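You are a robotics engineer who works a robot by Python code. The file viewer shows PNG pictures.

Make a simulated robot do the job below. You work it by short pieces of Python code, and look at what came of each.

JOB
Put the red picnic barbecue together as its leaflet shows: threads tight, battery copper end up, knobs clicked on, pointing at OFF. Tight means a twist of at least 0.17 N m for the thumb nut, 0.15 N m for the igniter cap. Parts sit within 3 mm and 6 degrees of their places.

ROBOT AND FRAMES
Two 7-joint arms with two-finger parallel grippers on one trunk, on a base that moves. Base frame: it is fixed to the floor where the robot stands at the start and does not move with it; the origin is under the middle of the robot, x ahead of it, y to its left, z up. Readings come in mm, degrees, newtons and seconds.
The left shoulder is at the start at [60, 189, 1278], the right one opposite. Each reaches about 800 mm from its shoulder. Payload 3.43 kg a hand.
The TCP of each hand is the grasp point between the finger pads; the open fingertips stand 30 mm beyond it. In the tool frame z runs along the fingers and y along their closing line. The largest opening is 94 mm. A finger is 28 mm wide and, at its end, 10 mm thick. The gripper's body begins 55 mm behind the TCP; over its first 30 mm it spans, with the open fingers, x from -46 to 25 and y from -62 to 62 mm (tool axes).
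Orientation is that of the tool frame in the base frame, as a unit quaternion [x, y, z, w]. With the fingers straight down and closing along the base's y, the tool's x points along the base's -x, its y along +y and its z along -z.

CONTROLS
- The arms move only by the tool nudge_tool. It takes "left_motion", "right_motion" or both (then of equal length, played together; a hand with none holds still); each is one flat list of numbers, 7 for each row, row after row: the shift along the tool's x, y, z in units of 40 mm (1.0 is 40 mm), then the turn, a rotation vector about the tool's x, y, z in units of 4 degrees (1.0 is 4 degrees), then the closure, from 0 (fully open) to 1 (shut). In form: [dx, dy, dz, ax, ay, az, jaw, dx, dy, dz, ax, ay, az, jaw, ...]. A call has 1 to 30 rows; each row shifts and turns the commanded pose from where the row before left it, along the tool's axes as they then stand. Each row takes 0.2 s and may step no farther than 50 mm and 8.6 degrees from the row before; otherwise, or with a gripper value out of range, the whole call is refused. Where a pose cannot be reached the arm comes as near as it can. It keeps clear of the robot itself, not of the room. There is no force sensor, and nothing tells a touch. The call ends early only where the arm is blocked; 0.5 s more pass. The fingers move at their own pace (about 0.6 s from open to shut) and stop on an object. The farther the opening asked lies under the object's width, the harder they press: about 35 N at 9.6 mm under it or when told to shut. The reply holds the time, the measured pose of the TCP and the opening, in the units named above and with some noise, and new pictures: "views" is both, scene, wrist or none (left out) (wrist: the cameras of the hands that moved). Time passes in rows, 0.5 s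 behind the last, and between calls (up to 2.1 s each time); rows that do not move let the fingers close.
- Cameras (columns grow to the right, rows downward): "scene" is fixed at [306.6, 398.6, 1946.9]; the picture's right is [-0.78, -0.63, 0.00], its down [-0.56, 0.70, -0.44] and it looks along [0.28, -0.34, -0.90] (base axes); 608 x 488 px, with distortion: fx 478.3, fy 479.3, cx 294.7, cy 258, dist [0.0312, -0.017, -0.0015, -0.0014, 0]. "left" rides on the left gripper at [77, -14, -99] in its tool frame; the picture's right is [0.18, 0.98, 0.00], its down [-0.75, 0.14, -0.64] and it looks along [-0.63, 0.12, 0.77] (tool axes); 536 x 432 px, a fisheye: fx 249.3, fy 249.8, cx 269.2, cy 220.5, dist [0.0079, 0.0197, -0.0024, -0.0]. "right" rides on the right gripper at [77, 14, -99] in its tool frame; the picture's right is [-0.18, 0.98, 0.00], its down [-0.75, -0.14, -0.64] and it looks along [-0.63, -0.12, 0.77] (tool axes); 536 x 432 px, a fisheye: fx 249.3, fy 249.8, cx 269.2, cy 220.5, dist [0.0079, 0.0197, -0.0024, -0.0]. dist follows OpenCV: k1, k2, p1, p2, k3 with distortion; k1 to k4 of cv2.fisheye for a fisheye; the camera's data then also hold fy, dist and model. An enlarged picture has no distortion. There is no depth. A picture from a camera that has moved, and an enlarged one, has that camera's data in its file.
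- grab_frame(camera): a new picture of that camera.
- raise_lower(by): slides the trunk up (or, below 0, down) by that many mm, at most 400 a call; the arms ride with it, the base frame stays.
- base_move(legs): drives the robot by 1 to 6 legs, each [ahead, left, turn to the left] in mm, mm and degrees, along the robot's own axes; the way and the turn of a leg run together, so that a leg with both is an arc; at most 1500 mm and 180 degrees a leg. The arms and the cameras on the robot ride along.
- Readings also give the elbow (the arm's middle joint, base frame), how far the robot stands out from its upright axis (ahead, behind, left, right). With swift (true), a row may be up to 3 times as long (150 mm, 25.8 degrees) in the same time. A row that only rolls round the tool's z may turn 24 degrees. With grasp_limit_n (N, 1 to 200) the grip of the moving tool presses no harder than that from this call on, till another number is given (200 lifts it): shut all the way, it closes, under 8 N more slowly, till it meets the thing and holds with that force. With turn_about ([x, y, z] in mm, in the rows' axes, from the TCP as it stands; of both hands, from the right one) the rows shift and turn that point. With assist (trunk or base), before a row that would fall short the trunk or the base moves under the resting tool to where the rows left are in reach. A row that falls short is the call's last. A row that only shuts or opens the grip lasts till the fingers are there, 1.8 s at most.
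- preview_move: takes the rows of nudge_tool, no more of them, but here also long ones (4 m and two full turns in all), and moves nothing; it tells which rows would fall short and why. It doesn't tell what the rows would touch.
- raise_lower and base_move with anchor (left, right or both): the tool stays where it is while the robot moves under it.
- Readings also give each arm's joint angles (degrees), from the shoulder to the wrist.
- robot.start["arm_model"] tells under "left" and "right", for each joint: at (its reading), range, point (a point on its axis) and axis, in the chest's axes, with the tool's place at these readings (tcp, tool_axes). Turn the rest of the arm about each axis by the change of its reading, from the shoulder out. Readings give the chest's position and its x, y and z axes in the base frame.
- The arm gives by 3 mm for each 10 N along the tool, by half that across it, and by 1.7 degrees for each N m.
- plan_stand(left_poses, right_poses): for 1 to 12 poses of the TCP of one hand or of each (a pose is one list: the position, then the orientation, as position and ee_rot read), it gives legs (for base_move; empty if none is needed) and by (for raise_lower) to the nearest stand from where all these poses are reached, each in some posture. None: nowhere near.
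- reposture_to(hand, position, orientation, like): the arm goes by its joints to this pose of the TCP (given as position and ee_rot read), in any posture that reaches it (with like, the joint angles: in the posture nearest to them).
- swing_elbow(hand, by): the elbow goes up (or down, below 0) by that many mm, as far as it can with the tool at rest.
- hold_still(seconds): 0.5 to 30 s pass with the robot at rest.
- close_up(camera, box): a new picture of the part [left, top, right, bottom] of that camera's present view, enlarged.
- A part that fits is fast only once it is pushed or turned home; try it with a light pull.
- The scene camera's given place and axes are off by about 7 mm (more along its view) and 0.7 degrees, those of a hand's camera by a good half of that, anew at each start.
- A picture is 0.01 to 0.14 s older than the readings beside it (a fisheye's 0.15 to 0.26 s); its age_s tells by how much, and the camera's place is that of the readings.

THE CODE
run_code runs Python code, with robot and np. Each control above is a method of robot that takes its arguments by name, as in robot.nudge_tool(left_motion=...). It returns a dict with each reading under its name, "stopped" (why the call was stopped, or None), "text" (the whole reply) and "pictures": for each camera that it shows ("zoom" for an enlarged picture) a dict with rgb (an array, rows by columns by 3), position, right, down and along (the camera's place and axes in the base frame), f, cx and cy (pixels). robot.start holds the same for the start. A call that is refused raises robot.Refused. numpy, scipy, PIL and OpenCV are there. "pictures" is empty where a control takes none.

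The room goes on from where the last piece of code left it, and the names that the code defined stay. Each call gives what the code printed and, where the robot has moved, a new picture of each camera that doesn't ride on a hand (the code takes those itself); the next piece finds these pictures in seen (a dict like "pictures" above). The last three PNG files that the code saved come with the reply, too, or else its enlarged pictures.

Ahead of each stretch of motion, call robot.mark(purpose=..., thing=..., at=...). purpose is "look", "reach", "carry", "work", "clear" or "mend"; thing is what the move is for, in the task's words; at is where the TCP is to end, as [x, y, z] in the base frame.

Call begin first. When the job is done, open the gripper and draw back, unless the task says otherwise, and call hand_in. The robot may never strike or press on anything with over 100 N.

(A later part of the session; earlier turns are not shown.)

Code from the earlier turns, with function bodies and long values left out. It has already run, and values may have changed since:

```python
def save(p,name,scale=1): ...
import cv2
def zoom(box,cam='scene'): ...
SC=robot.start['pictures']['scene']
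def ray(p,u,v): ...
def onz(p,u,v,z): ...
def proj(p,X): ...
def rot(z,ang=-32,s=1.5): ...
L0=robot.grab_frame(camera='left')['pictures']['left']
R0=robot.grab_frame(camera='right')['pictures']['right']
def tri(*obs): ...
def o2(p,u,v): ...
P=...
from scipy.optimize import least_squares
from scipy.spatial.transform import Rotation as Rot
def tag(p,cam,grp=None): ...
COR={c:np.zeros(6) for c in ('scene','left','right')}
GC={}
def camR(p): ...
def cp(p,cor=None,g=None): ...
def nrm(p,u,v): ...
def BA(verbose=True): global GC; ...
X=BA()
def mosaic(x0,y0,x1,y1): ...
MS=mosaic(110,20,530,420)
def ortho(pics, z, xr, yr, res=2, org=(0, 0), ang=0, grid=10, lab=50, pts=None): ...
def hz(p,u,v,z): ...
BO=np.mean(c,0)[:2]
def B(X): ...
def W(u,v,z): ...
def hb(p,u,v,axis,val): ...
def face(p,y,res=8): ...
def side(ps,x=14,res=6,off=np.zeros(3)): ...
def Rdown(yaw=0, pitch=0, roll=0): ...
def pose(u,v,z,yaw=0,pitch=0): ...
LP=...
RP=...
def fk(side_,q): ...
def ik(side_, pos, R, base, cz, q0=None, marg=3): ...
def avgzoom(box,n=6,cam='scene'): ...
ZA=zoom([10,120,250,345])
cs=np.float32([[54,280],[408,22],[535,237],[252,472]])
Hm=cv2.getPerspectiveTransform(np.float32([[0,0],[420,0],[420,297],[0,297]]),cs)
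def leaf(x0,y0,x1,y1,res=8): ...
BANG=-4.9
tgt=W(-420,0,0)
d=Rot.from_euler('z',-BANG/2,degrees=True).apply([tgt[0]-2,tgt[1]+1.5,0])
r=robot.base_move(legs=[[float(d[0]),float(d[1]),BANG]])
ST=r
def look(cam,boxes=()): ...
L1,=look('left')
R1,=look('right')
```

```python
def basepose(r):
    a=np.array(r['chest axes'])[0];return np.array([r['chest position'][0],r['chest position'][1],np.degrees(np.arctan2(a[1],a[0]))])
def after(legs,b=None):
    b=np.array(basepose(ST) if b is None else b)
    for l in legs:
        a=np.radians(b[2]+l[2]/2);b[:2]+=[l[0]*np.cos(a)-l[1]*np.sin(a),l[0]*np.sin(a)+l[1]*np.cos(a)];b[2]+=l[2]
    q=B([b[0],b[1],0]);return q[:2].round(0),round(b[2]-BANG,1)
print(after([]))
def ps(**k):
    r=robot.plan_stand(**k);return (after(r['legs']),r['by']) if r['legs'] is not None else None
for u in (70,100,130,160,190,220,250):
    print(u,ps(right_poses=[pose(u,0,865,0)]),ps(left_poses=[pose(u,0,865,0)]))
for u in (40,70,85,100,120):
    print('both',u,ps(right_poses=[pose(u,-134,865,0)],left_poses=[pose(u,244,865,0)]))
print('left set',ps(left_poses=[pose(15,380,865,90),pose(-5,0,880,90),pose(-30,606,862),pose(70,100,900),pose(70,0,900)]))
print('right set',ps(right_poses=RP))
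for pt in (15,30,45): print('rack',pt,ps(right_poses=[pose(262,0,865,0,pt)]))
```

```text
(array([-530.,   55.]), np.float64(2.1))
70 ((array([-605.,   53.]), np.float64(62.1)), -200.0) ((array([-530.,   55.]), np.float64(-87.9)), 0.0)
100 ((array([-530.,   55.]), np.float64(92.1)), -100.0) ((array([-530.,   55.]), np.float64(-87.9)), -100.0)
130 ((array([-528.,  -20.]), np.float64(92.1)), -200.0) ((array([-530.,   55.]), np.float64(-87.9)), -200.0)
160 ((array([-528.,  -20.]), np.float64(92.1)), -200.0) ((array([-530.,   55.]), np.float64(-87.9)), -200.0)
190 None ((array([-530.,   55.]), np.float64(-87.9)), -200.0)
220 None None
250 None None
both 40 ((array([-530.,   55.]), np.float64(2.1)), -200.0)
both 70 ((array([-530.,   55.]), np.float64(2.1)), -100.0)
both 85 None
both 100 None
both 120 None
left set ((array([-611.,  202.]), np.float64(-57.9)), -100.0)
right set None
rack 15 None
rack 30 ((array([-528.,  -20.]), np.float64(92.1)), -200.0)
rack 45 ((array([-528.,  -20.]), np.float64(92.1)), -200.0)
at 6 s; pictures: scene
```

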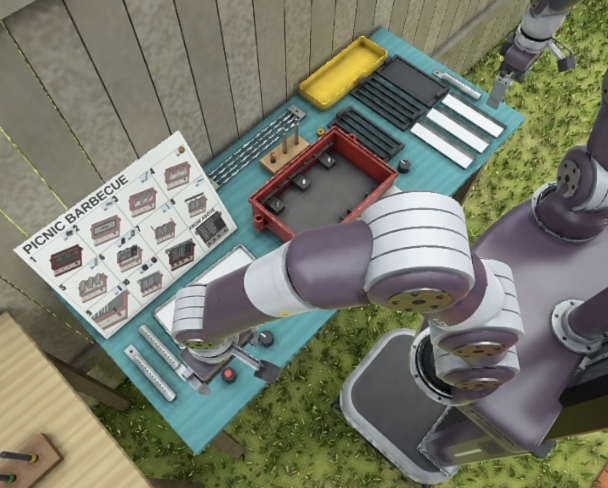

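```python
from scipy.ndimage import map_coordinates, gaussian_filter
from scipy.optimize import minimize
def zoomat(p,Xw,half=None):
    # enlarged picture round a base-frame point, same pose group as p
    q=proj(cp(p),Xw)[0];h,w=p['rgb'].shape[:2]
    hw=half or w/12;hh=hw*h/w
    x0=np.clip(q[0]-hw,0,w-2*hw-1);y0=np.clip(q[1]-hh,0,h-2*hh-1)
    z=tag(zoom([x0,y0,x0+2*hw,y0+2*hh],p['cam']),p['cam'],p['grp'])
    for k in ('position','right','down','along'): z[k]=p[k]
    return z
def patch(p,Xw,half=15,res=8):
    b=B(Xw);return ortho([p],b[2],(b[0]-half,b[0]+half),(b[1]-half,b[1]+half),res,BO,BANG,grid=0)
def circ(p,Xw,r,search=4,half=None,res=8,arc=None):
    half=half or r+search+4
    im=patch(p,Xw,half,res);g=gaussian_filter(im.astype(float),(1.2,1.2,0))
    gy,gx=np.gradient(g,axis=(0,1));th=np.linspace(0,2*np.pi,72,endpoint=False) if arc is None else np.radians(np.linspace(*arc,48))
    c0=(im.shape[0]-1)/2
    def sc(x):
        xs=x[0]+x[2]*np.cos(th);ys=x[1]+x[2]*np.sin(th)
        v=np.array([map_coordinates(gx[...,k],[ys,xs],order=1)*np.cos(th)+map_coordinates(gy[...,k],[ys,xs],order=1)*np.sin(th) for k in range(3)])
        return -np.sqrt(np.linalg.norm(v,axis=0)+1e-6).mean()
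    o=np.arange(-search,search+.01,.4)*res
    best=min(((sc([c0+a,c0+b,r*res]),a,b) for a in o for b in o))
    s=minimize(sc,[c0+best[1],c0+best[2],r*res],method='Nelder-Mead',options=dict(initial_simplex=np.array([c0+best[1],c0+best[2],r*res])+np.vstack([np.zeros(3),np.eye(3)*1.5]),xatol=.05)).x
    b=B(Xw);Xn=W(b[0]-(s[1]-c0)/res,b[1]-(s[0]-c0)/res,b[2])
    v=im.copy();cv2.circle(v,(int(s[0]*16),int(s[1]*16)),int(s[2]*16),(255,0,255),1,cv2.LINE_AA,4);cv2.drawMarker(v,(int(c0),int(c0)),(0,255,0),cv2.MARKER_CROSS,8)
    return Xn,s[2]/res,v
def montage(ims,labels=None,n=6,size=220):
    out=[]
    for i,m in enumerate(ims):
        m=cv2.resize(m,(size,size),interpolation=cv2.INTER_CUBIC)
        if labels: cv2.putText(m,str(labels[i]),(2,14),0,.45,(255,255,0),1)
        out.append(m)
    while len(out)%n: out.append(np.zeros_like(out[0]))
    return np.vstack([np.hstack(out[i:i+n]) for i in range(0,len(out),n)])
RAD={'nut1':3.2,'nut2':3.2,'nut3':3.2,'b1hole':3.7,'b2hole':3.7,'b3hole':3.7,'cap':8,'knobA':16.5,'knobB':16.5,'knobR':16.5,'stem1':3.3,'stem2':3.3,'stem3':3.3,'stud1':2,'stud2':2,'stud3':2,'ign':7.7,'sockL':6.7,'sockR':6.7,'post1':4,'post2':4,'rackR':4.7,'rackL':4.7,'batt':6.9}
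X.update(nut3=W(168,-171,846.7),b3hole=W(68,-594,833.7),stud1=W(69,100,879.5),ign=W(-151,-115,912),sockL=W(59,175,905),sockR=W(59,-175,905),rackR=W(277,-185,840))
PEND=[]
def observe(p,names,search=4,pics=None):
    ims=[];lab=[]
    for k in names:
        if pics is None: z=zoomat(p,X[k])
        else:
            z=max(pics,key=lambda t:min(*(lambda q:(q[0],q[1],t['rgb'].shape[1]-q[0],t['rgb'].shape[0]-q[1]))(proj(cp(t),X[k])[0])))
        Xn,r,v=circ(z,X[k],RAD[k],search);q=proj(cp(z),Xn)[0]
        PEND.append((k,(z,q[0],q[1])));ims.append(v);d=B(Xn)-B(X[k]);lab.append(f'{len(PEND)-1} {k} {d[0]:.1f},{d[1]:.1f} r{r:.1f}')
    return ims,lab
def accept(skip=()):
    for i,(k,o) in enumerate(PEND):
        if i in skip: continue
        P[k]=[t for t in P.get(k,[]) if t[0]['grp']!=o[0]['grp']]+[o]
    PEND.clear()
a,la=observe(SC,['nut1','nut2','nut3','b1hole','b2hole','b3hole','cap','knobA','knobB','knobR','stem1','stem2','stem3','stud1','stud2','stud3','ign','sockL','post1','post2','rackR'],6,MS)
b,lb=observe(L1,['nut1','nut2','b2hole','cap','knobA','knobB','stem1','stem2','stem3','stud2','stud3','sockL'],6)
c,lc=observe(R1,['nut3','ign','stem1','stem2','stem3','stud1','stud2','rackR'],6)
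save(montage(a+b+c,la+lb+lc,7),'t0.png')
```

```text
at 6 s; pictures: t0.png
```

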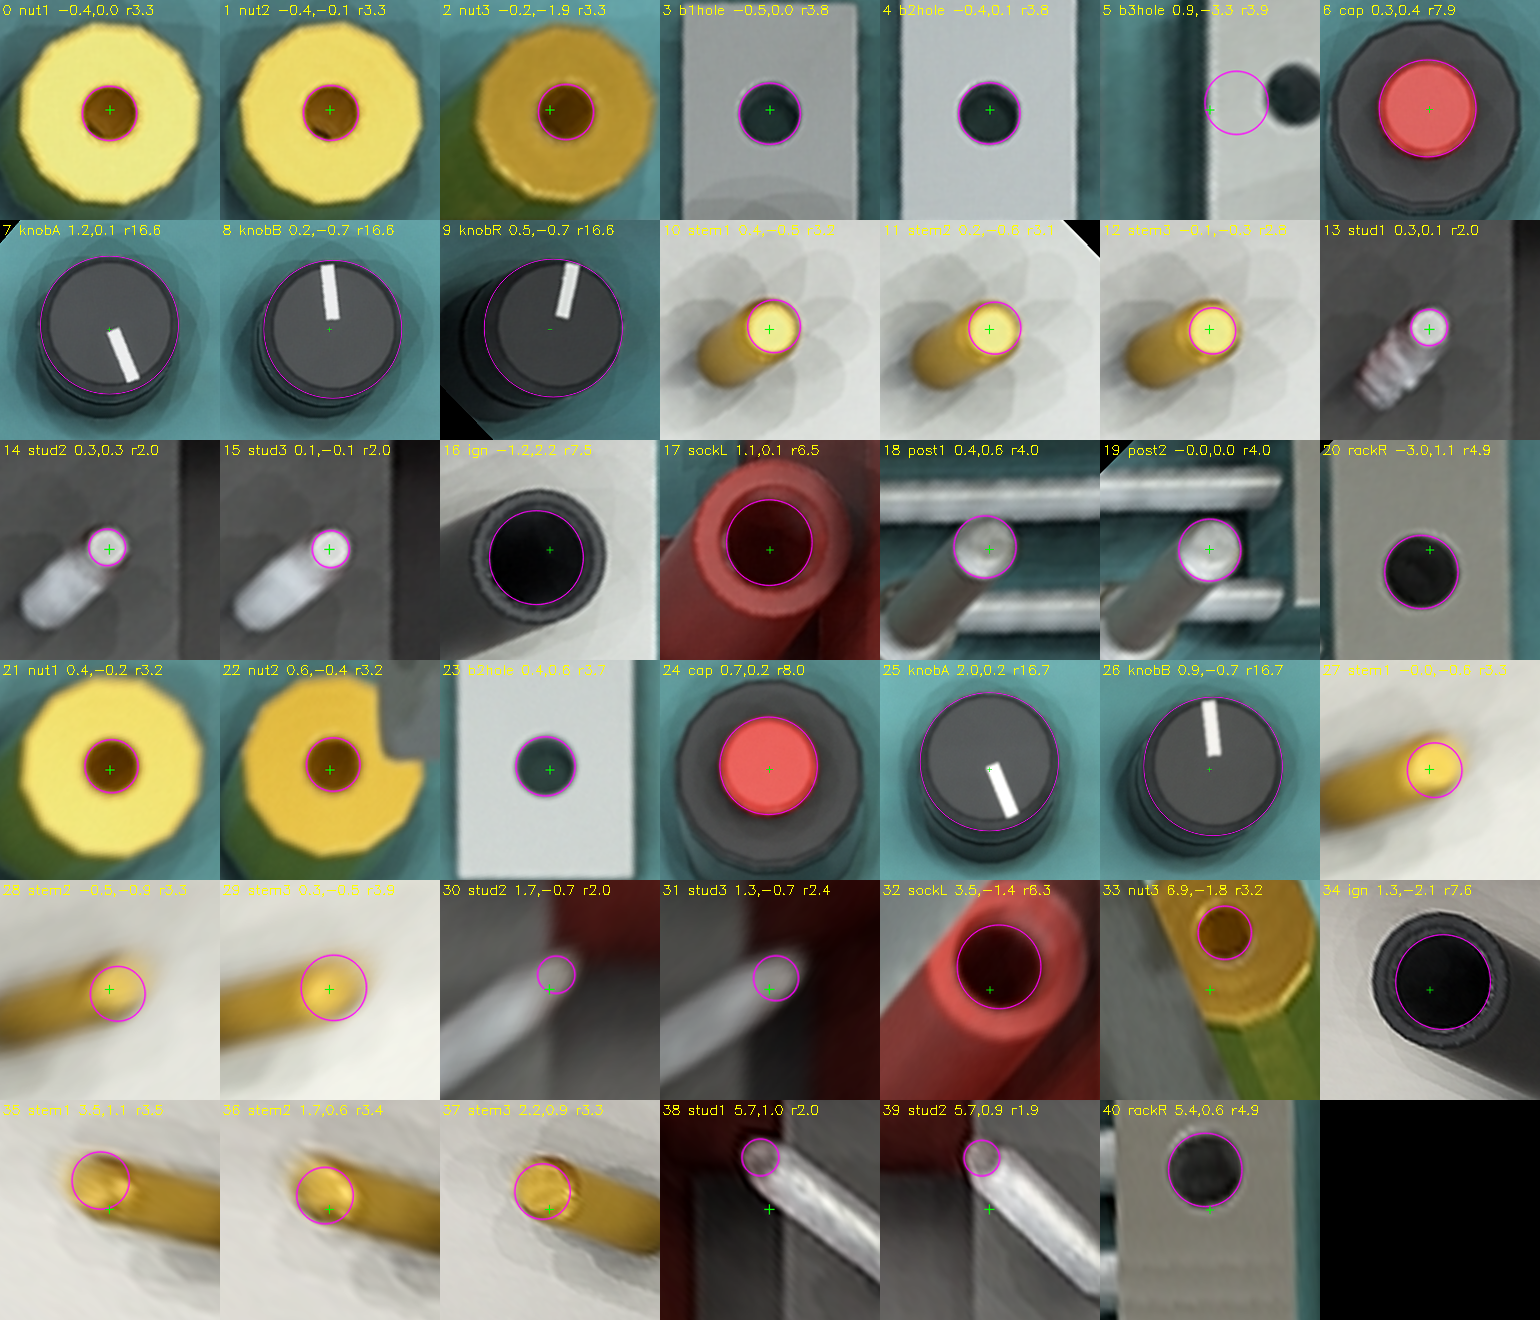

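```python
accept(skip=(5,28,29,35,36))
EQZ=[('panelFL','panelBL'),('rimFL','rimBR'),('stem1','stem2','stem3'),('nut1','nut2','nut3'),('stud3','stud2','stud1'),('post1','post2'),('b2hole','b1hole','b2c1','b2c2'),('knobA','knobB','knobR'),('tent1a','tent1b')]
NOM={'left':dict(pos=np.array([77,-14,-99.])),'right':dict(pos=np.array([77,14,-99.]))}
for s_,p in (('left',L0),('right',R0)):
    Tr=Rot.from_quat(robot.start[s_+'_ee_rot']).as_matrix()
    print(s_,(Tr.T@(p['position']-robot.start[s_+'_position'])).round(1),(Tr.T@camR(p)).T.round(4))
for s_,p in (('left',L1),('right',R1)):
    Tr=Rot.from_quat(ST[s_+'_ee_rot']).as_matrix()
    print(s_,(Tr.T@(p['position']-ST[s_+'_position'])).round(1),(Tr.T@camR(p)).T.round(4))
rs=[robot.grab_frame(camera='left') for _ in range(4)]
for r in rs: print(r['text'][:400], r['pictures']['left']['position'],r['pictures']['left']['along'])
X=BA()
```

```text
left [ 75.9 -13.8 -99.2] [[ 1.835e-01  9.830e-01 -3.000e-04]
 [-7.531e-01  1.404e-01 -6.427e-01]
 [-6.318e-01  1.181e-01  7.661e-01]]
right [ 76.5  14.3 -97.2] [[-1.822e-01  9.833e-01  1.000e-04]
 [-7.534e-01 -1.395e-01 -6.426e-01]
 [-6.318e-01 -1.172e-01  7.662e-01]]
left [  76.8  -12.3 -100.6] [[ 0.1822  0.9833 -0.001 ]
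 [-0.7558  0.1394 -0.6397]
 [-0.6289  0.1173  0.7686]]
right [  76.8   14.4 -100.1] [[-0.1865  0.9824  0.0028]
 [-0.7532 -0.1412 -0.6425]
 [-0.6308 -0.122   0.7663]]
taken [ 437.5  311.3 1286.5] [ 0.6338  0.087  -0.7686]
taken [ 437.5  311.3 1286.5] [ 0.6338  0.087  -0.7686]
taken [ 437.5  311.3 1286.5] [ 0.6338  0.087  -0.7686]
taken [ 437.5  311.3 1286.5] [ 0.6338  0.087  -0.7686]
scene [ 5.42  5.03  7.36 -0.09 -0.5  -0.04] [3.5  3.32 3.23 0.15 0.17 0.13]
left [ 1.84  2.54 -0.4  -0.14 -0.07  0.08] [2.16 2.13 2.59 0.17 0.13 0.12]
right [-2.03  0.5   1.96  0.06 -0.2  -0.26] [2.24 1.96 2.74 0.16 0.16 0.13]
panelFL [519.8 -18.1 871.9] [0.7 1.5 0.8] [2.5 2.  2.8]
panelBL [599.1 -24.2 872.1] [1.1 0.5 2.5] [2.6 2.1 2.8]
rimFL [598.4 -21.4 924.6] [0.7 0.5 1. ] [2.5 2.1 2.8]
stem1 [553.  -58.  886.6] [0.3 0.5 0.5 0.5] [2.5 2.  2.7]
stem2 [ 547.7 -127.9  886.5] [0.2 0.3 0. ] [2.5 2.  2.7]
stem3 [ 541.3 -197.2  886.7] [0.6 0.2 0.3] [2.5 2.  2.7]
nut1 [582.6  98.6 845.5] [1.1 0.5 0.2 0. ] [2.6 2.  2.9]
nut2 [636.9 182.3 845.4] [0.8 0.2 0.1] [2.7 2.1 2.9]
stud3 [ 756.4 -296.1  877.9] [0.4 0.  0.1] [2.9 2.4 2.9]
stud2 [ 764.9 -196.5  877.9] [0.8 0.3 0.2 0.2] [2.9 2.2 2.8]
post1 [ 875.8 -249.   952.4] [0.4 0.1] [3.3 2.7 3.3]
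post2 [ 870.8 -293.5  952.4] [0.6 0.1] [3.3 2.7 3.3]
rimBR [ 792.  -359.5  924.6] [0.3 0.6] [3.1 2.7 2.9]
tabR [ 413.9 -819.9  823.7] [0. 0.] [3.4 7.3 6.8]
knobR [ 592.1 -430.6  848. ] [0.4 0.1] [2.7 2.5 2.9]
tent1a [ 455.7 -534.4  836.7] [0.9 0.5] [2.7 2.7 3.4]
tent1b [ 651.2 -551.9  836.6] [0.5 0.5] [3.2 2.9 3.4]
grate1 [ 633.  -496.9  835.9] [0.5 0.6] [3.1 2.7 3.4]
cap [575.8 309.4 863. ] [0.2 0.3 0. ] [2.7 2.3 3. ]
b2hole [659.2 370.6 833.6] [0.3 0.1 0.1] [2.9 2.5 3.1]
b1hole [794.8 412.2 833.6] [0.5 0.2] [3.3 2.7 3.1]
b2c1 [645.6 382.3 833.4] [0.9 0.7] [2.9 2.5 3.1]
b2c2 [644.6 361.2 833.5] [0.1 0.1] [2.9 2.4 3.1]
knobA [638.  293.8 848. ] [0.4 1.6 0.1 0.2] [2.8 2.3 2.9]
knobB [567.3 190.2 848.2] [0.9 0.  0. ] [2.6 2.1 2.9]
nut3 [ 848.8 -378.1  845.5] [0.3 0.2] [3.2 2.5 2.9]
stud1 [773.4 -96.7 877.8] [0.2 0.2] [2.9 2.2 2.8]
ign [ 533.5 -292.1  907.1] [0.2 0.1] [2.5 2.  2.7]
sockL [768.9 -19.3 906.7] [0.1 0.1] [2.9 2.3 3.1]
rackR [ 954.7 -398.7  838.6] [0.1 0.1] [3.5 2.7 3.2]
at 6 s; pictures: none, as the robot has not moved
```

```python
CR={'left':np.array([[.184,.983,0],[-.7540,.1411,-.6416],[-.6307,.1180,.7670]]).T,'right':np.array([[-.184,.983,0],[-.7540,-.1411,-.6416],[-.6307,-.1180,.7670]]).T}
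for s_ in CR:
    U_,_,V_=np.linalg.svd(CR[s_]);CR[s_]=U_@V_
CPOS={'left':np.array([77,-14,-99.]),'right':np.array([77,14,-99.])}
def toolcam(p,corr=True):
    # the picture with its camera given in the tool frame
    s_=p['cam'];q=dict(p);c=COR[s_] if corr else np.zeros(6)
    q['position']=CPOS[s_]+CR[s_]@c[:3];q['right'],q['down'],q['along']=(CR[s_]@Rot.from_rotvec(np.radians(c[3:])).as_matrix()).T
    return q
def tplane(ps,axis,val,r1,r2,res=8,corr=True,grid=10):
    ax=[a for a in range(3) if a!=axis]
    A_,B_=np.meshgrid(np.arange(r1[0],r1[1],1/res),np.arange(r2[0],r2[1],1/res))
    Pw=np.zeros((*A_.shape,3));Pw[...,axis]=val;Pw[...,ax[0]]=A_;Pw[...,ax[1]]=B_
    im=np.zeros((*A_.shape,3),np.uint8)
    for p in ps:
        q=proj(toolcam(p,corr),Pw.reshape(-1,3)).reshape(*A_.shape,2).astype(np.float32);t=cv2.remap(p['rgb'],q[...,0],q[...,1],cv2.INTER_CUBIC);k=t.sum(2)>0;im[k]=t[k]
    ov=im.copy()
    if grid:
        for g in range(int(np.ceil(r1[0]/grid)*grid),int(r1[1]),grid): c=int(round((g-r1[0])*res));cv2.line(ov,(c,0),(c,5000),(255,255,0),1);cv2.putText(im,str(g),(c+2,12),0,.4,(255,0,0));cv2.putText(ov,str(g),(c+2,12),0,.4,(255,0,0))
        for g in range(int(np.ceil(r2[0]/grid)*grid),int(r2[1]),grid): c=int(round((g-r2[0])*res));cv2.line(ov,(0,c),(5000,c),(255,255,0),1);cv2.putText(im,str(g),(0,c-2),0,.4,(255,0,0));cv2.putText(ov,str(g),(0,c-2),0,.4,(255,0,0))
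    return cv2.addWeighted(im,.65,ov,.35,0)
FT={}
for s_,p in (('left',L1),('right',R1)):
    for sg in (-1,1):
        q=proj(toolcam(p,False),[0,sg*50,20])[0];FT[s_,sg]=tag(zoom([q[0]-45,q[1]-36,q[0]+45,q[1]+36],s_),s_,p['grp'])
save(np.vstack([np.hstack([tplane([FT[s_,sg]],1,sg*50.5,(-25,25),(0,45),12,False) for sg in (-1,1)]) for s_ in ('left','right')]),'t0.png')
NOMB={'stud1':(70,100),'stud2':(70,0),'stud3':(70,-100)}
def refit():
    global BO,BANG
    e=X['stud1']-X['stud3'];e2=X['stem1']-X['ign']
    BANG=float(np.degrees(np.arctan2(-(e[0]+e2[0]),e[1]+e2[1])));a=np.radians(BANG)
    BO=(X['stud1']+X['stud2']+X['stud3'])[:2]/3-70*np.array([np.cos(a),np.sin(a)])
refit();print(BO,BANG)
ZT=zoomat(L1,W(20,378,845),110)
save(np.vstack([ortho(MS,845,(-60,100),(220,540),4,BO,BANG),ortho([ZT],845,(-60,100),(220,540),4,BO,BANG)]),'t1.png')
```

```text
[ 695.16731949 -190.55929357] -4.817843918710026
at 6 s; pictures: t0.png, t1.png
```

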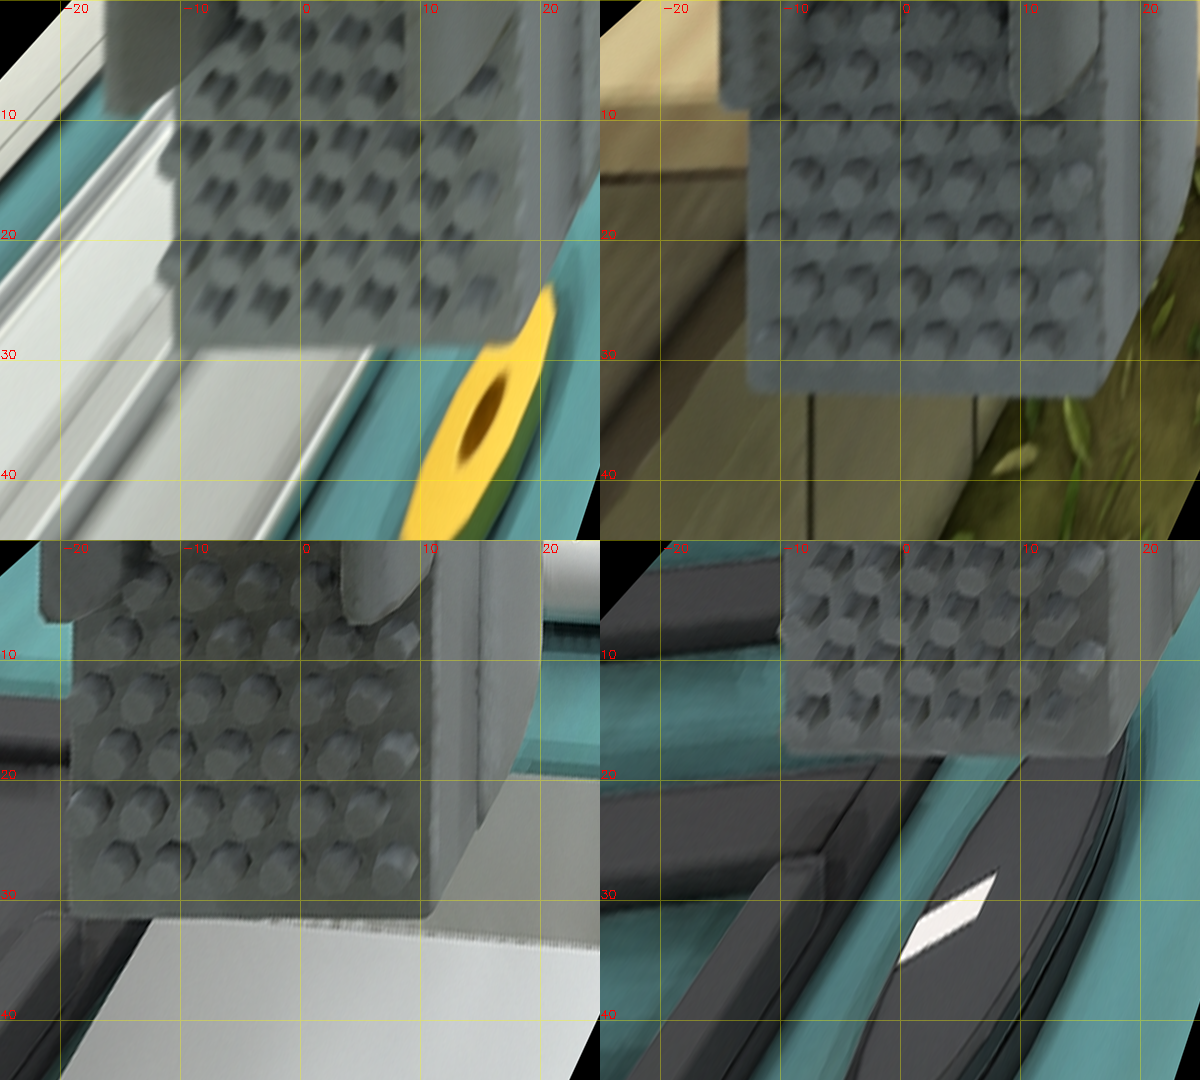

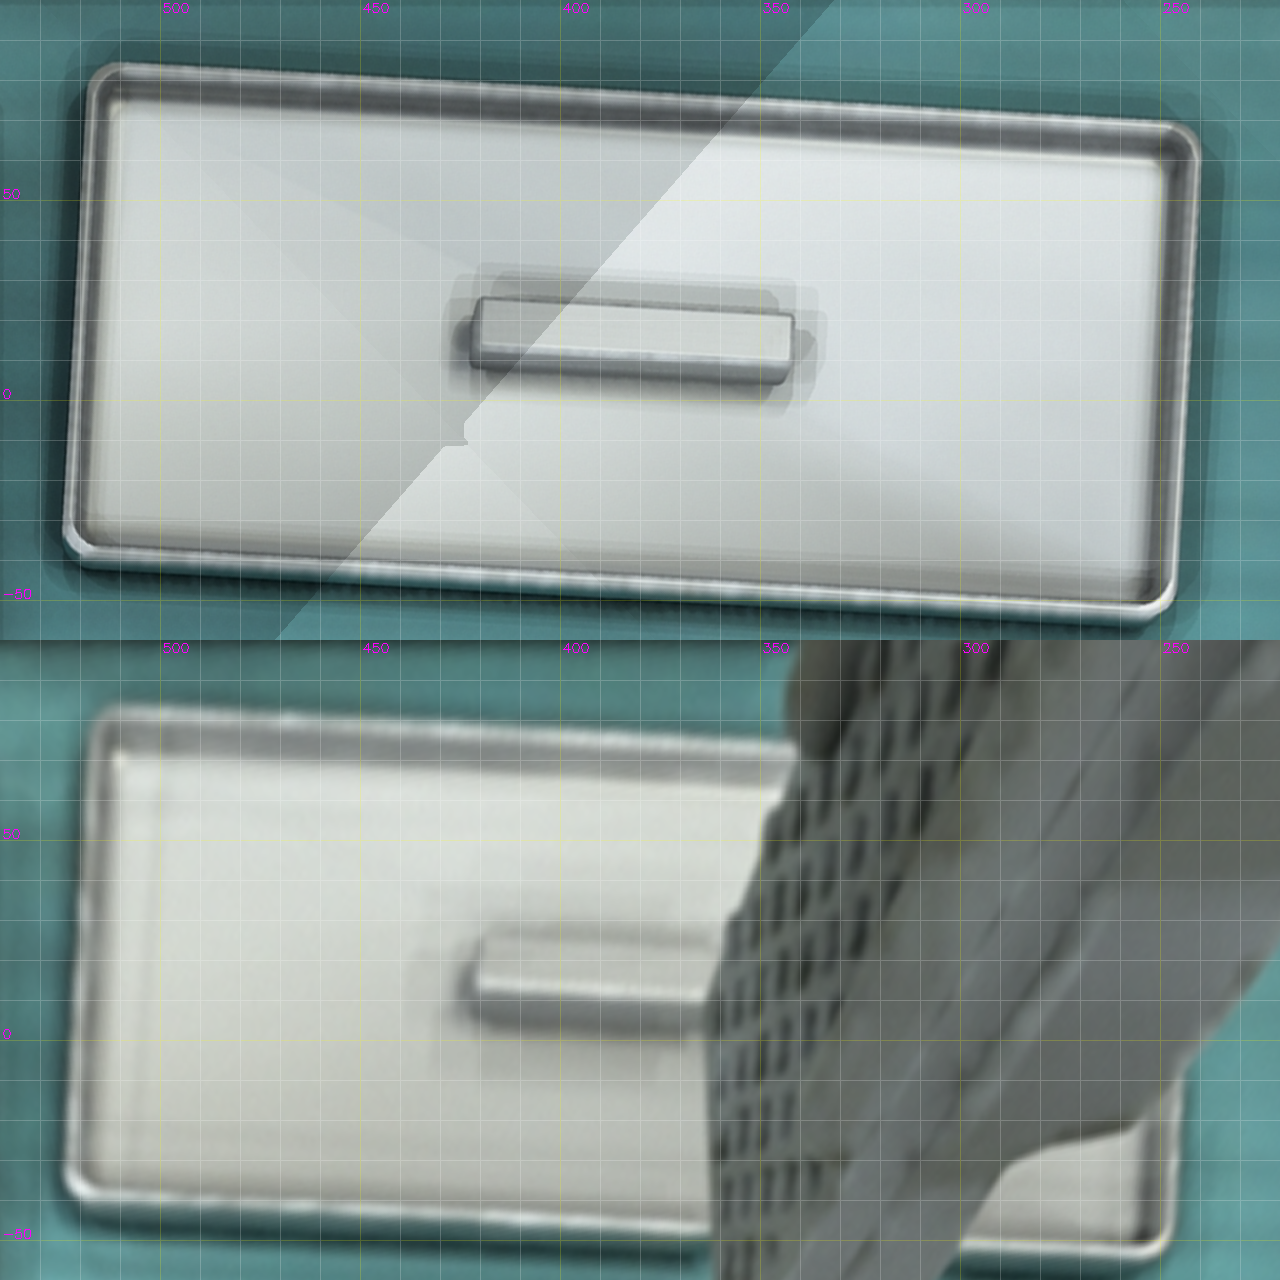

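```python
TIP={'left':[(-10.6,-50.5,28.8),(18.2,-50.5,28.8),(-12.8,50.5,33.0),(16.9,50.5,33.0)],'right':[(-19.2,-50.5,31.4),(11.0,-50.5,31.4),(-9.8,50.5,18.0),(17.3,50.5,18.0)]}
def tips(s_,c):
    D=(np.array(TIP[s_])-CPOS[s_])@CR[s_];D=Rot.from_rotvec(np.radians(c[3:])).apply(D)@CR[s_].T;o=CPOS[s_]+CR[s_]@c[:3]
    return o+D*((30-o[2])/D[:,2])[:,None]
def tipres(Xd,C):
    r=[];g=[]
    for s_ in TIP:
        t=tips(s_,C[s_]);r+=[t[:2,0].mean()/.25,t[2:,0].mean()/.25,t[:,1].mean()/.2,((t[1,0]-t[0,0]+t[3,0]-t[2,0])/2-28.5)/.6];g.append(t[2:,1].mean()-t[:2,1].mean())
    return np.array(r+[(g[0]-g[1])/.25,(g[0]-99)/2])
EXTRA=[tipres]
import inspect
GS=np.array([.7,.7,.7,.08,.08,.08])
def BA(verbose=True):
    global GC,X
    names=[k for k in P if len(P[k])>1];grps=sorted({p['grp'] for k in names for p,_,_ in P[k] if p['cam']!='scene'},key=str)
    X0=np.array([X[k] if k in X else tri(*[(cp(p),u,v) for p,u,v in P[k]])[0] for k in names])
    ob=[(i,p,nrm(p,u,v),camR(p)) for i,k in enumerate(names) for p,u,v in P[k]]
    cams=['scene','left','right'];nG=len(grps)
    ii=np.array([o[0] for o in ob]);ci=np.array([cams.index(o[1]['cam']) for o in ob]);gi=np.array([grps.index(o[1]['grp']) if o[1]['cam']!='scene' else nG for o in ob])
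    D=np.array([o[2] for o in ob]);RR=np.array([o[3] for o in ob]);O=np.array([o[1]['position'] for o in ob],float)
    sg=np.array([max(0.9/o[1]['f']*o[2][2],0.0003,.15/np.linalg.norm(X0[o[0]]-o[1]['position'])) for o in ob])
    sig=np.array([[4,4,7,.45,.45,.45],[2.3,2.3,3.5,.25,.25,.25],[2.3,2.3,3.5,.25,.25,.25]])
    eq=[[names.index(k) for k in g if k in names] for g in EQZ];eq=[g for g in eq if len(g)>1]
    def res(x,full=False):
        C=x[:18].reshape(3,6);G=x[18:18+6*nG].reshape(nG,6);Xx=x[18+6*nG:].reshape(-1,3)
        c=C[ci]+np.vstack([G,np.zeros(6)])[gi]
        v=np.einsum('nji,nj->ni',RR,Xx[ii]-O)-c[:,:3]
        v=Rot.from_rotvec(np.radians(c[:,3:])).inv().apply(v);n=np.linalg.norm(v,axis=1)
        e=np.cross(v/n[:,None],D)
        if full: return np.linalg.norm(e,axis=1)*n
        r=[(e/sg[:,None]).ravel(),(C/sig).ravel(),(G/GS).ravel()]
        for g in eq: z=Xx[g,2];r.append((z-z.mean())/0.3)
        Xd=dict(zip(names,Xx))
        for f in EXTRA: r.append(np.atleast_1d(f(Xd,dict(zip(cams,C)))))
        return np.concatenate(r)
    x0=np.concatenate([COR[c] for c in cams]+[GC.get(g,np.zeros(6)) for g in grps]+[X0.ravel()])
    s=least_squares(res,x0,loss='soft_l1',f_scale=2,max_nfev=25)
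    x=s.x
    for i,c in enumerate(cams): COR[c]=x[6*i:6*i+6]
    GC={g:x[18+6*i:24+6*i] for i,g in enumerate(grps)}
    X.update(dict(zip(names,x[18+6*nG:].reshape(-1,3))));e=res(x,True);refit()
    for k in P:
        if len(P[k])==1: p,u,v=P[k][0];X[k]=onz(cp(p),u,v,X[k][2])
    cov=np.linalg.pinv(s.jac.T@s.jac);sd=np.sqrt(np.diag(cov))
    if verbose:
        for i,c in enumerate(cams): print(c,COR[c].round(2),sd[6*i:6*i+6].round(2))
        print('box',BO.round(1),round(BANG,2),'last groups',[GC[g].round(2).tolist() for g in sorted([g for g in grps if isinstance(g,int)])[-2:]])
        for i,k in enumerate(names):
            if verbose is True or k in verbose: print(k,B(X[k]).round(1),e[ii==i].round(1),sd[18+6*nG+3*i:][:3].round(1))
BA(['stud1','stud2','nut1','b2hole','stem1'])
for s_ in TIP: print(tips(s_,COR[s_]).round(1))
# ---- motion helper
CMD={s_:[np.array(ST[s_+'_position'],float),Rot.from_quat(ST[s_+'_ee_rot']),0.0] for s_ in ('left','right')}
def jw(mm): return float(np.clip(1-mm/94,0,1))
def Rdown(yaw=0,pitch=0,roll=0):
    return Rot.from_euler('z',BANG+yaw,degrees=True)*Rot.from_euler('y',-pitch,degrees=True)*Rot.from_euler('x',roll,degrees=True)*Rot.from_quat([0,1,0,0])
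def plan(hand,wps,v=40,w=8,blend=35,acc=.4,vend=None):
    # wps: (pos, Rot or None, jaw or None); corners are rounded; speeds in mm and degrees a row
    p0,R0_,j0=CMD[hand];K=[(p0,R0_,j0)]
    for p_,R_,j_ in wps: K.append((np.array(p_,float) if p_ is not None else K[-1][0],R_ if R_ is not None else K[-1][1],j_ if j_ is not None else K[-1][2]))
    rv=[(K[i][1].inv()*K[i+1][1]).as_rotvec() for i in range(len(K)-1)]
    def lin(i,t): return K[i][0]+(K[i+1][0]-K[i][0])*t,K[i][1]*Rot.from_rotvec(rv[i]*t),K[i][2]+(K[i+1][2]-K[i][2])*t
    def mix(a,b,t): return a[0]+(b[0]-a[0])*t,a[1]*Rot.from_rotvec((a[1].inv()*b[1]).as_rotvec()*t),a[2]+(b[2]-a[2])*t
    Ls=[max(np.linalg.norm(K[i+1][0]-K[i][0]),1e-6) for i in range(len(K)-1)];n=len(Ls);S=[]
    bl=blend if hasattr(blend,'__len__') else [blend]*n
    for i in range(n):
        a=min(.45,bl[i-1]/Ls[i]) if i>0 else 0;b=1-(min(.45,bl[i]/Ls[i]) if i<n-1 else 0)
        S+=[lin(i,t) for t in np.linspace(a,b,40)]
        if i<n-1:
            A_=lin(i,b);C_=lin(i+1,min(.45,bl[i]/Ls[i+1]));S+=[mix(mix(A_,K[i+1],t),mix(K[i+1],C_,t),t) for t in np.linspace(0,1,20)]
    c=np.array([0]+[max(np.linalg.norm(S[i+1][0]-S[i][0])/v,np.degrees((S[i][1].inv()*S[i+1][1]).magnitude())/w,1e-9) for i in range(len(S)-1)]).cumsum();T=c[-1]
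    ve=acc if vend is None else vend
    for N in range(1,200):
        sp=np.array([min(1,acc*(k+1),ve*(N-k)) for k in range(N)])
        if sp.sum()>=T: break
    ts=sp.cumsum()/sp.sum()*T;out=[]
    for t in ts:
        i=min(max(np.searchsorted(c,t)-1,0),len(S)-2);out.append(mix(S[i],S[i+1],min(1,(t-c[i])/(c[i+1]-c[i]))))
    out[-1]=K[-1];return out
def torows(hand,seq,start=None):
    p,R_,_=start or CMD[hand];rows=[]
    for q,Q,j in seq:
        rows+=list(R_.inv().apply(q-p)/40)+list(np.degrees((R_.inv()*Q).as_rotvec())/4)+[float(np.clip(j,0,1))];p,R_=q,Q
    return [float(x) for x in rows]
LOG=[]
def stat(hand,r):
    p=np.array(r[hand+'_position']);Q=Rot.from_quat(r[hand+'_ee_rot']);e=B(p)-B(CMD[hand][0]);a=np.degrees((Q*CMD[hand][1].inv()).as_rotvec())
    print(f"t={r['time_s']} {hand} at {B(p).round(1)} err {e.round(1)} rot {a.round(2)} open {r[hand+'_opening']} q {r[hand+'_joint angles']} chest z {r['chest position'][2]}",'STOPPED '+str(r['stopped']) if r['stopped'] else '')
def run(hand,seq,quiet=False,**kw):
    global ST
    for i in range(0,len(seq),30):
        s=seq[i:i+30];r=robot.nudge_tool(**{hand+'_motion':torows(hand,s)},views='none',**kw);ST=r
        CMD[hand]=list(s[-1]);LOG.append((hand,CMD[hand],r))
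        extra=[l for l in r['text'].split('\n') if ':' not in l or l.split(':')[0] not in r]
        if not quiet or r['stopped'] or extra: stat(hand,r)
        if extra: print(extra)
        if r['stopped']:
            CMD[hand]=[np.array(r[hand+'_position'],float),Rot.from_quat(r[hand+'_ee_rot']),s[-1][2]];raise RuntimeError('stopped: '+str(r['stopped']))
    return r
def prev(hand,seq):
    k=max(1,int(np.ceil(len(seq)/30)));s=seq[::-1][::k][::-1]
    r=robot.preview_move(**{hand+'_motion':torows(hand,s)});print(len(seq),'rows:',r['text']);return r
def mark(purpose,thing,at): robot.mark(purpose=purpose,thing=thing,at=[float(x) for x in at])
def grip(hand,j,n=1): return [(CMD[hand][0],CMD[hand][1],j)]*n
sq=plan('left',[(W(15,382,990),Rdown(87),jw(40)),(W(15,382,925),None,None)])
prev('left',sq+[(W(15,382,866),Rdown(87),jw(40))])
```

```text
scene [ 4.28  3.36 11.16 -0.19 -0.39  0.08] [3.05 2.68 1.83 0.13 0.16 0.09]
left [ 0.52  2.65  2.37 -0.01 -0.15  0.24] [0.35 0.53 1.53 0.16 0.1  0.09]
right [-1.97 -3.06  4.27  0.03 -0.23 -0.16] [0.42 0.47 1.52 0.15 0.13 0.09]
box [ 693.8 -191.5] -5.0 last groups [[-0.17, -0.29, 0.2, 0.03, -0.01, -0.01], [0.09, -0.52, 0.19, 0.08, -0.0, -0.03]]
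stem1 [-152.1  119.6  884.1] [0.2 0.6 0.3 0.6] [1.4 0.8 1.8]
nut1 [-136.2  278.1  843.2] [1.1 0.5 0.1 0. ] [1.5 0.8 2.1]
stud2 [ 70.   -0.  875.3] [0.9 0.1 0.2 0.1] [1.7 1.  2. ]
b2hole [-82.8 555.3 831.3] [0.3 0.1 0.1] [1.7 0.9 2.4]
stud1 [ 70.   99.9 875.2] [0.1 0.2] [1.8 0.9 2.1]
[[-14.6 -50.   30. ]
 [ 14.5 -49.8  30. ]
 [-14.4  49.8  30. ]
 [ 14.6  50.   30. ]]
[[-14.2 -49.9  30. ]
 [ 14.4 -49.9  30. ]
 [-14.4  49.9  30. ]
 [ 14.1  49.9  30. ]]
15 rows: every row is in reach
at 6 s; pictures: scene
```

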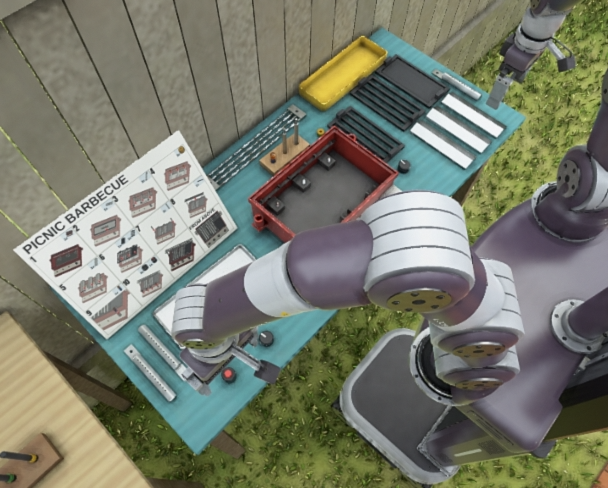

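```python
mark('reach','drip tray',W(15,382,864))
run('left',sq)
L2,=look('left');save(L2,'t0.png',2)
a,la=observe(L2,['b1hole','b2hole','knobA','cap','nut2'],5)
ZT=zoomat(L2,W(15,382,845),90)
save(montage(a,la,5),'t1.png');save(np.hstack([ortho([ZT],z,(-20,50),(330,440),6,BO,BANG) for z in (843,847)]),'t2.png')
```

```text
t=9.8 left at [ 13.7 383.4 925.9] err [-1.3  1.4  0.9] rot [-0.23  0.26  0.05] open 39.9 q [13.2, 74.2, 4.0, 62.6, 0.2, 39.4, 71.4] chest z 1277.4
at 10 s; pictures: scene, t0.png, t1.png, t2.png
```

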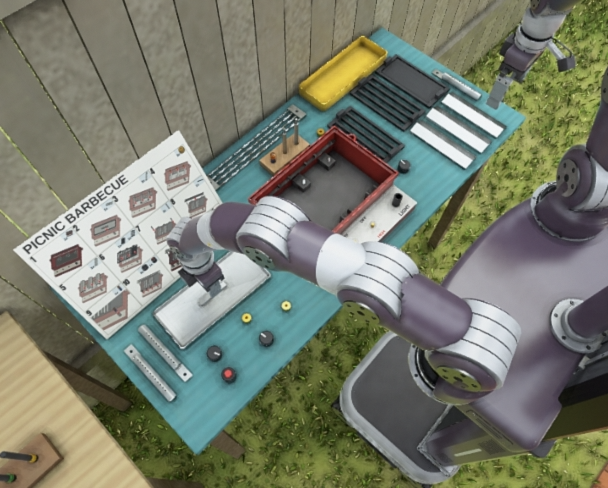

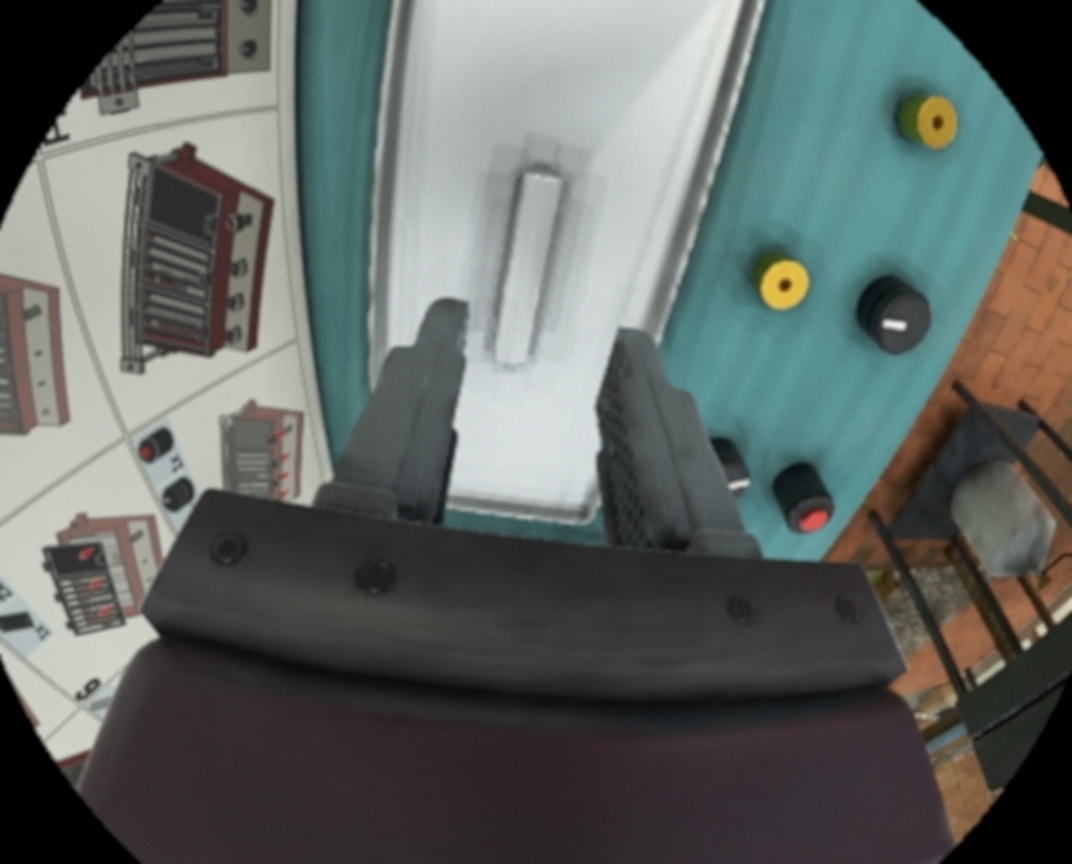

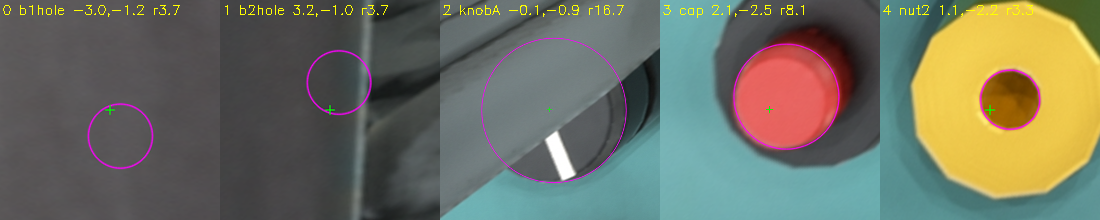

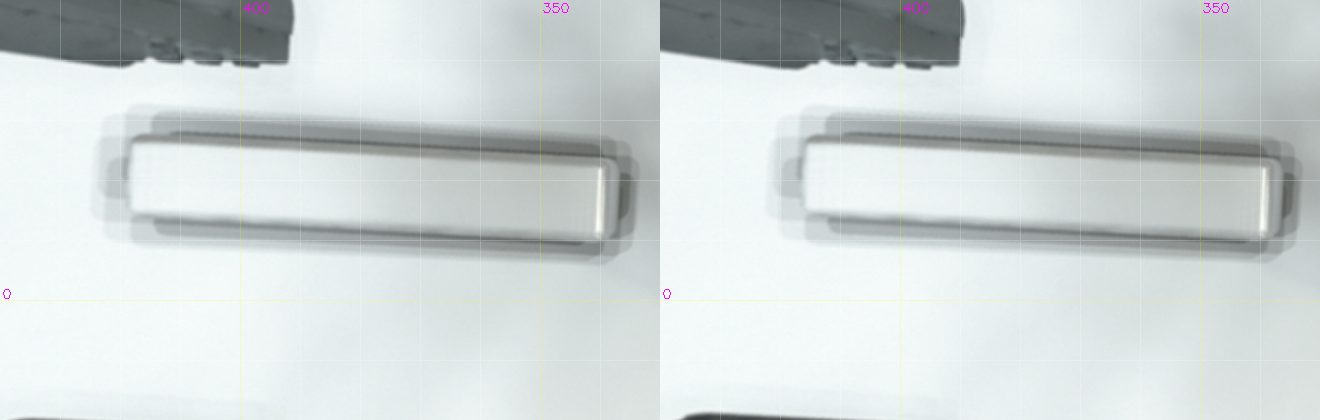

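```python
accept(skip=(0,1,2))
a,la=observe(L2,['nut1','knobB'],5);accept()
BA(['stud1','stud2','nut1','nut2','cap','knobB','b2hole','stem1'])
def camtool(p):
    # tool pose as told by a picture's (fitted) camera pose
    q=cp(p);t=toolcam(p);Rw=camR(q)@camR(t).T
    return np.array(q['position'])-Rw@t['position'],Rot.from_matrix(Rw)
def rawtool(p):
    Rw=camR(p)@CR[p['cam']].T;return np.array(p['position'])-Rw@CPOS[p['cam']],Rot.from_matrix(Rw)
print('raw',B(rawtool(L2)[0]).round(1),'fit',B(camtool(L2)[0]).round(1),'cmd',B(CMD['left'][0]).round(1),'read',B(ST['left_position']).round(1))
print(np.degrees((rawtool(L2)[1]*CMD['left'][1].inv()).as_rotvec()).round(2),np.degrees((camtool(L2)[1]*CMD['left'][1].inv()).as_rotvec()).round(2))
save(np.vstack([np.hstack([ortho(pp,z,(-5,40),(330,440),6,BO,BANG) for z in (841,845)]) for pp in ([ZT],MS)]+[np.hstack([montage(a,la,2,270),np.zeros((270,780,3),np.uint8)])]),'t2.png')
```

```text
scene [ 4.06  2.3  12.45 -0.22 -0.4   0.11] [3.01 2.57 1.71 0.12 0.15 0.08]
left [ 0.66  2.33  4.27 -0.03 -0.21  0.25] [0.32 0.41 1.18 0.14 0.09 0.08]
right [-1.93 -3.36  6.06  0.02 -0.24 -0.13] [0.37 0.42 1.2  0.14 0.11 0.08]
box [ 694.8 -192.2] -5.04 last groups [[-0.05, -0.56, 0.11, 0.08, -0.01, -0.02], [0.1, 0.4, 0.61, -0.02, -0.01, 0.01]]
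stem1 [-152.1  119.6  882.9] [0.2 0.6 0.3 0.6] [0.8 0.7 1.3]
nut1 [-136.   277.9  841.6] [1.  0.2 0.2 0.1 0.2] [0.8 0.7 1.2]
nut2 [-89.2 366.1 841.8] [0.7 0.1 0.1 0. ] [0.7 0.6 1.2]
stud2 [ 70.   -0.  874.1] [0.9 0.1 0.3 0. ] [1.1 0.9 1.4]
cap [-160.3  487.5  858.6] [0.3 0.  0.1 0.1] [0.7 0.6 1.3]
b2hole [-82.6 555.4 829.5] [0.3 0.1 0.1] [1.  0.7 1.9]
knobB [-159.2  367.9  844.9] [0.6 0.  0.2 0.1] [0.8 0.6 1.2]
stud1 [ 70.   99.9 874.1] [0.1 0.2] [1.1 0.8 1.4]
raw [ 12.5 383.6 926.3] fit [ 12.3 384.3 926.1] cmd [ 13.8 382.6 925. ] read [ 12.5 384.  925.9]
[-0.06  0.22 -0.02] [-0.04  0.22 -0.04]
at 10 s; pictures: t2.png
```

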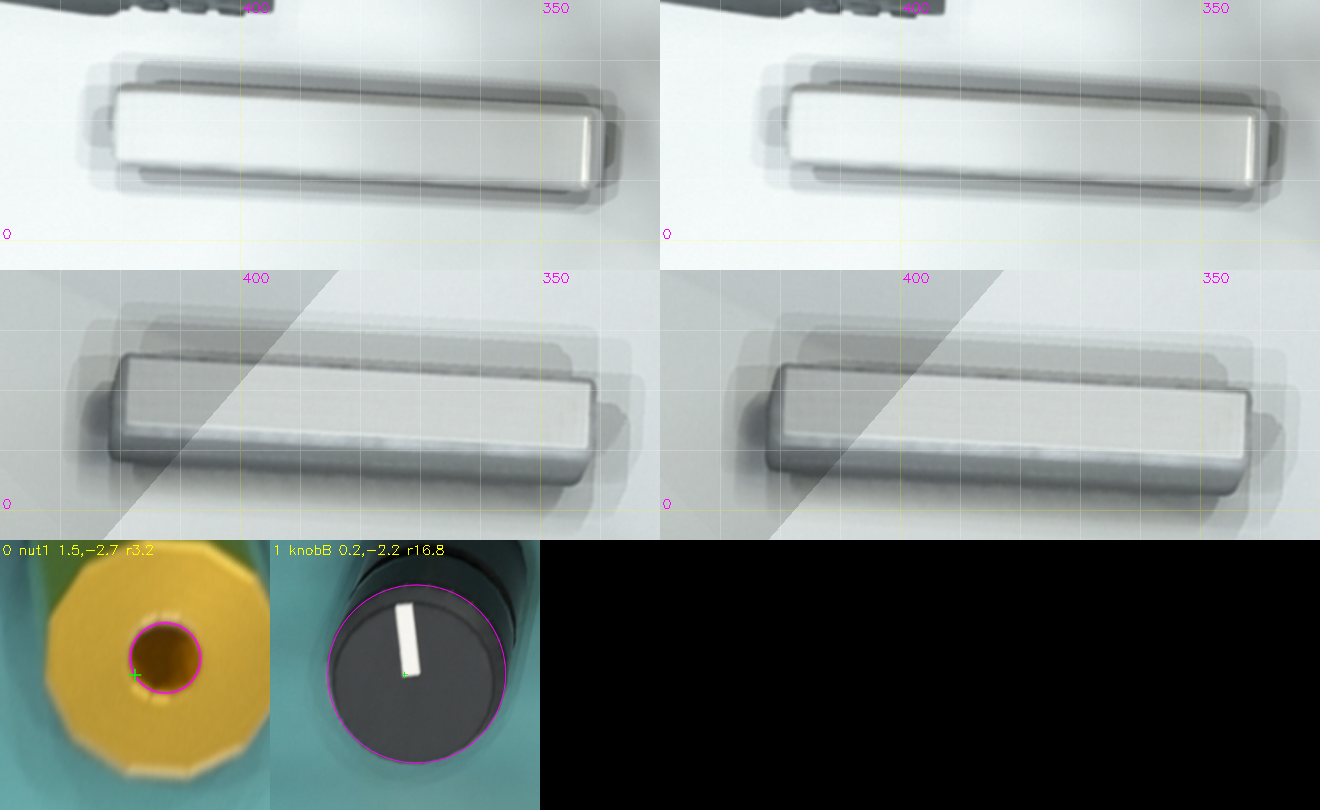

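```python
def sync(hand,p=None,g=.6,fit=True):
    pos=[np.array(ST[hand+'_position'])];rv=[(Rot.from_quat(ST[hand+'_ee_rot'])*CMD[hand][1].inv()).as_rotvec()]
    if p is not None:
        a,b=camtool(p) if fit else rawtool(p);pos.append(a);rv+=[(b*CMD[hand][1].inv()).as_rotvec()]*2
    d=g*(np.mean(pos,0)-CMD[hand][0]);CMD[hand][0]=CMD[hand][0]+d;CMD[hand][1]=Rot.from_rotvec(g*np.mean(rv,0))*CMD[hand][1]
    print('sync',d.round(2),np.degrees(g*np.mean(rv,0)).round(2))
sync('left',L2,.85)
sq=plan('left',[(W(16.7,381,863),Rdown(86.9),jw(30))],v=25)
run('left',sq+[(sq[-1][0],sq[-1][1],1.0)])
L3,=look('left');save(L3,'t0.png',2)
sq=plan('left',[(W(16.7,381,985),None,None),(W(-7,0,985),Rdown(90),None),(W(-7,0,965),None,None)],blend=[20,10]);prev('left',sq+[(W(-7,0,878),Rdown(90),1)])
print(np.array([B(s[0]) for s in sq]).round(0))
```

```text
sync [-1.04  1.43  0.87] [-0.09  0.2  -0.01]
t=11.6 left at [ 16.7 380.7 864. ] err [-0.  -0.3  1. ] rot [ 0.14 -0.33  0.11] open 13.4 q [12.8, 85.7, 3.1, 52.6, -0.1, 38.3, 72.2] chest z 1277.4 
16 rows: every row is in reach
[[ 17. 381. 878.]
 [ 17. 381. 909.]
 [ 17. 381. 947.]
 [ 16. 373. 982.]
 [ 14. 335. 985.]
 [ 11. 297. 985.]
 [  9. 259. 985.]
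 [  7. 220. 985.]
 [  4. 182. 985.]
 [  2. 144. 985.]
 [ -0. 106. 985.]
 [ -3.  68. 985.]
 [ -5.  29. 985.]
 [ -7.   1. 980.]
 [ -7.   0. 965.]]
at 12 s; pictures: scene, t0.png
```

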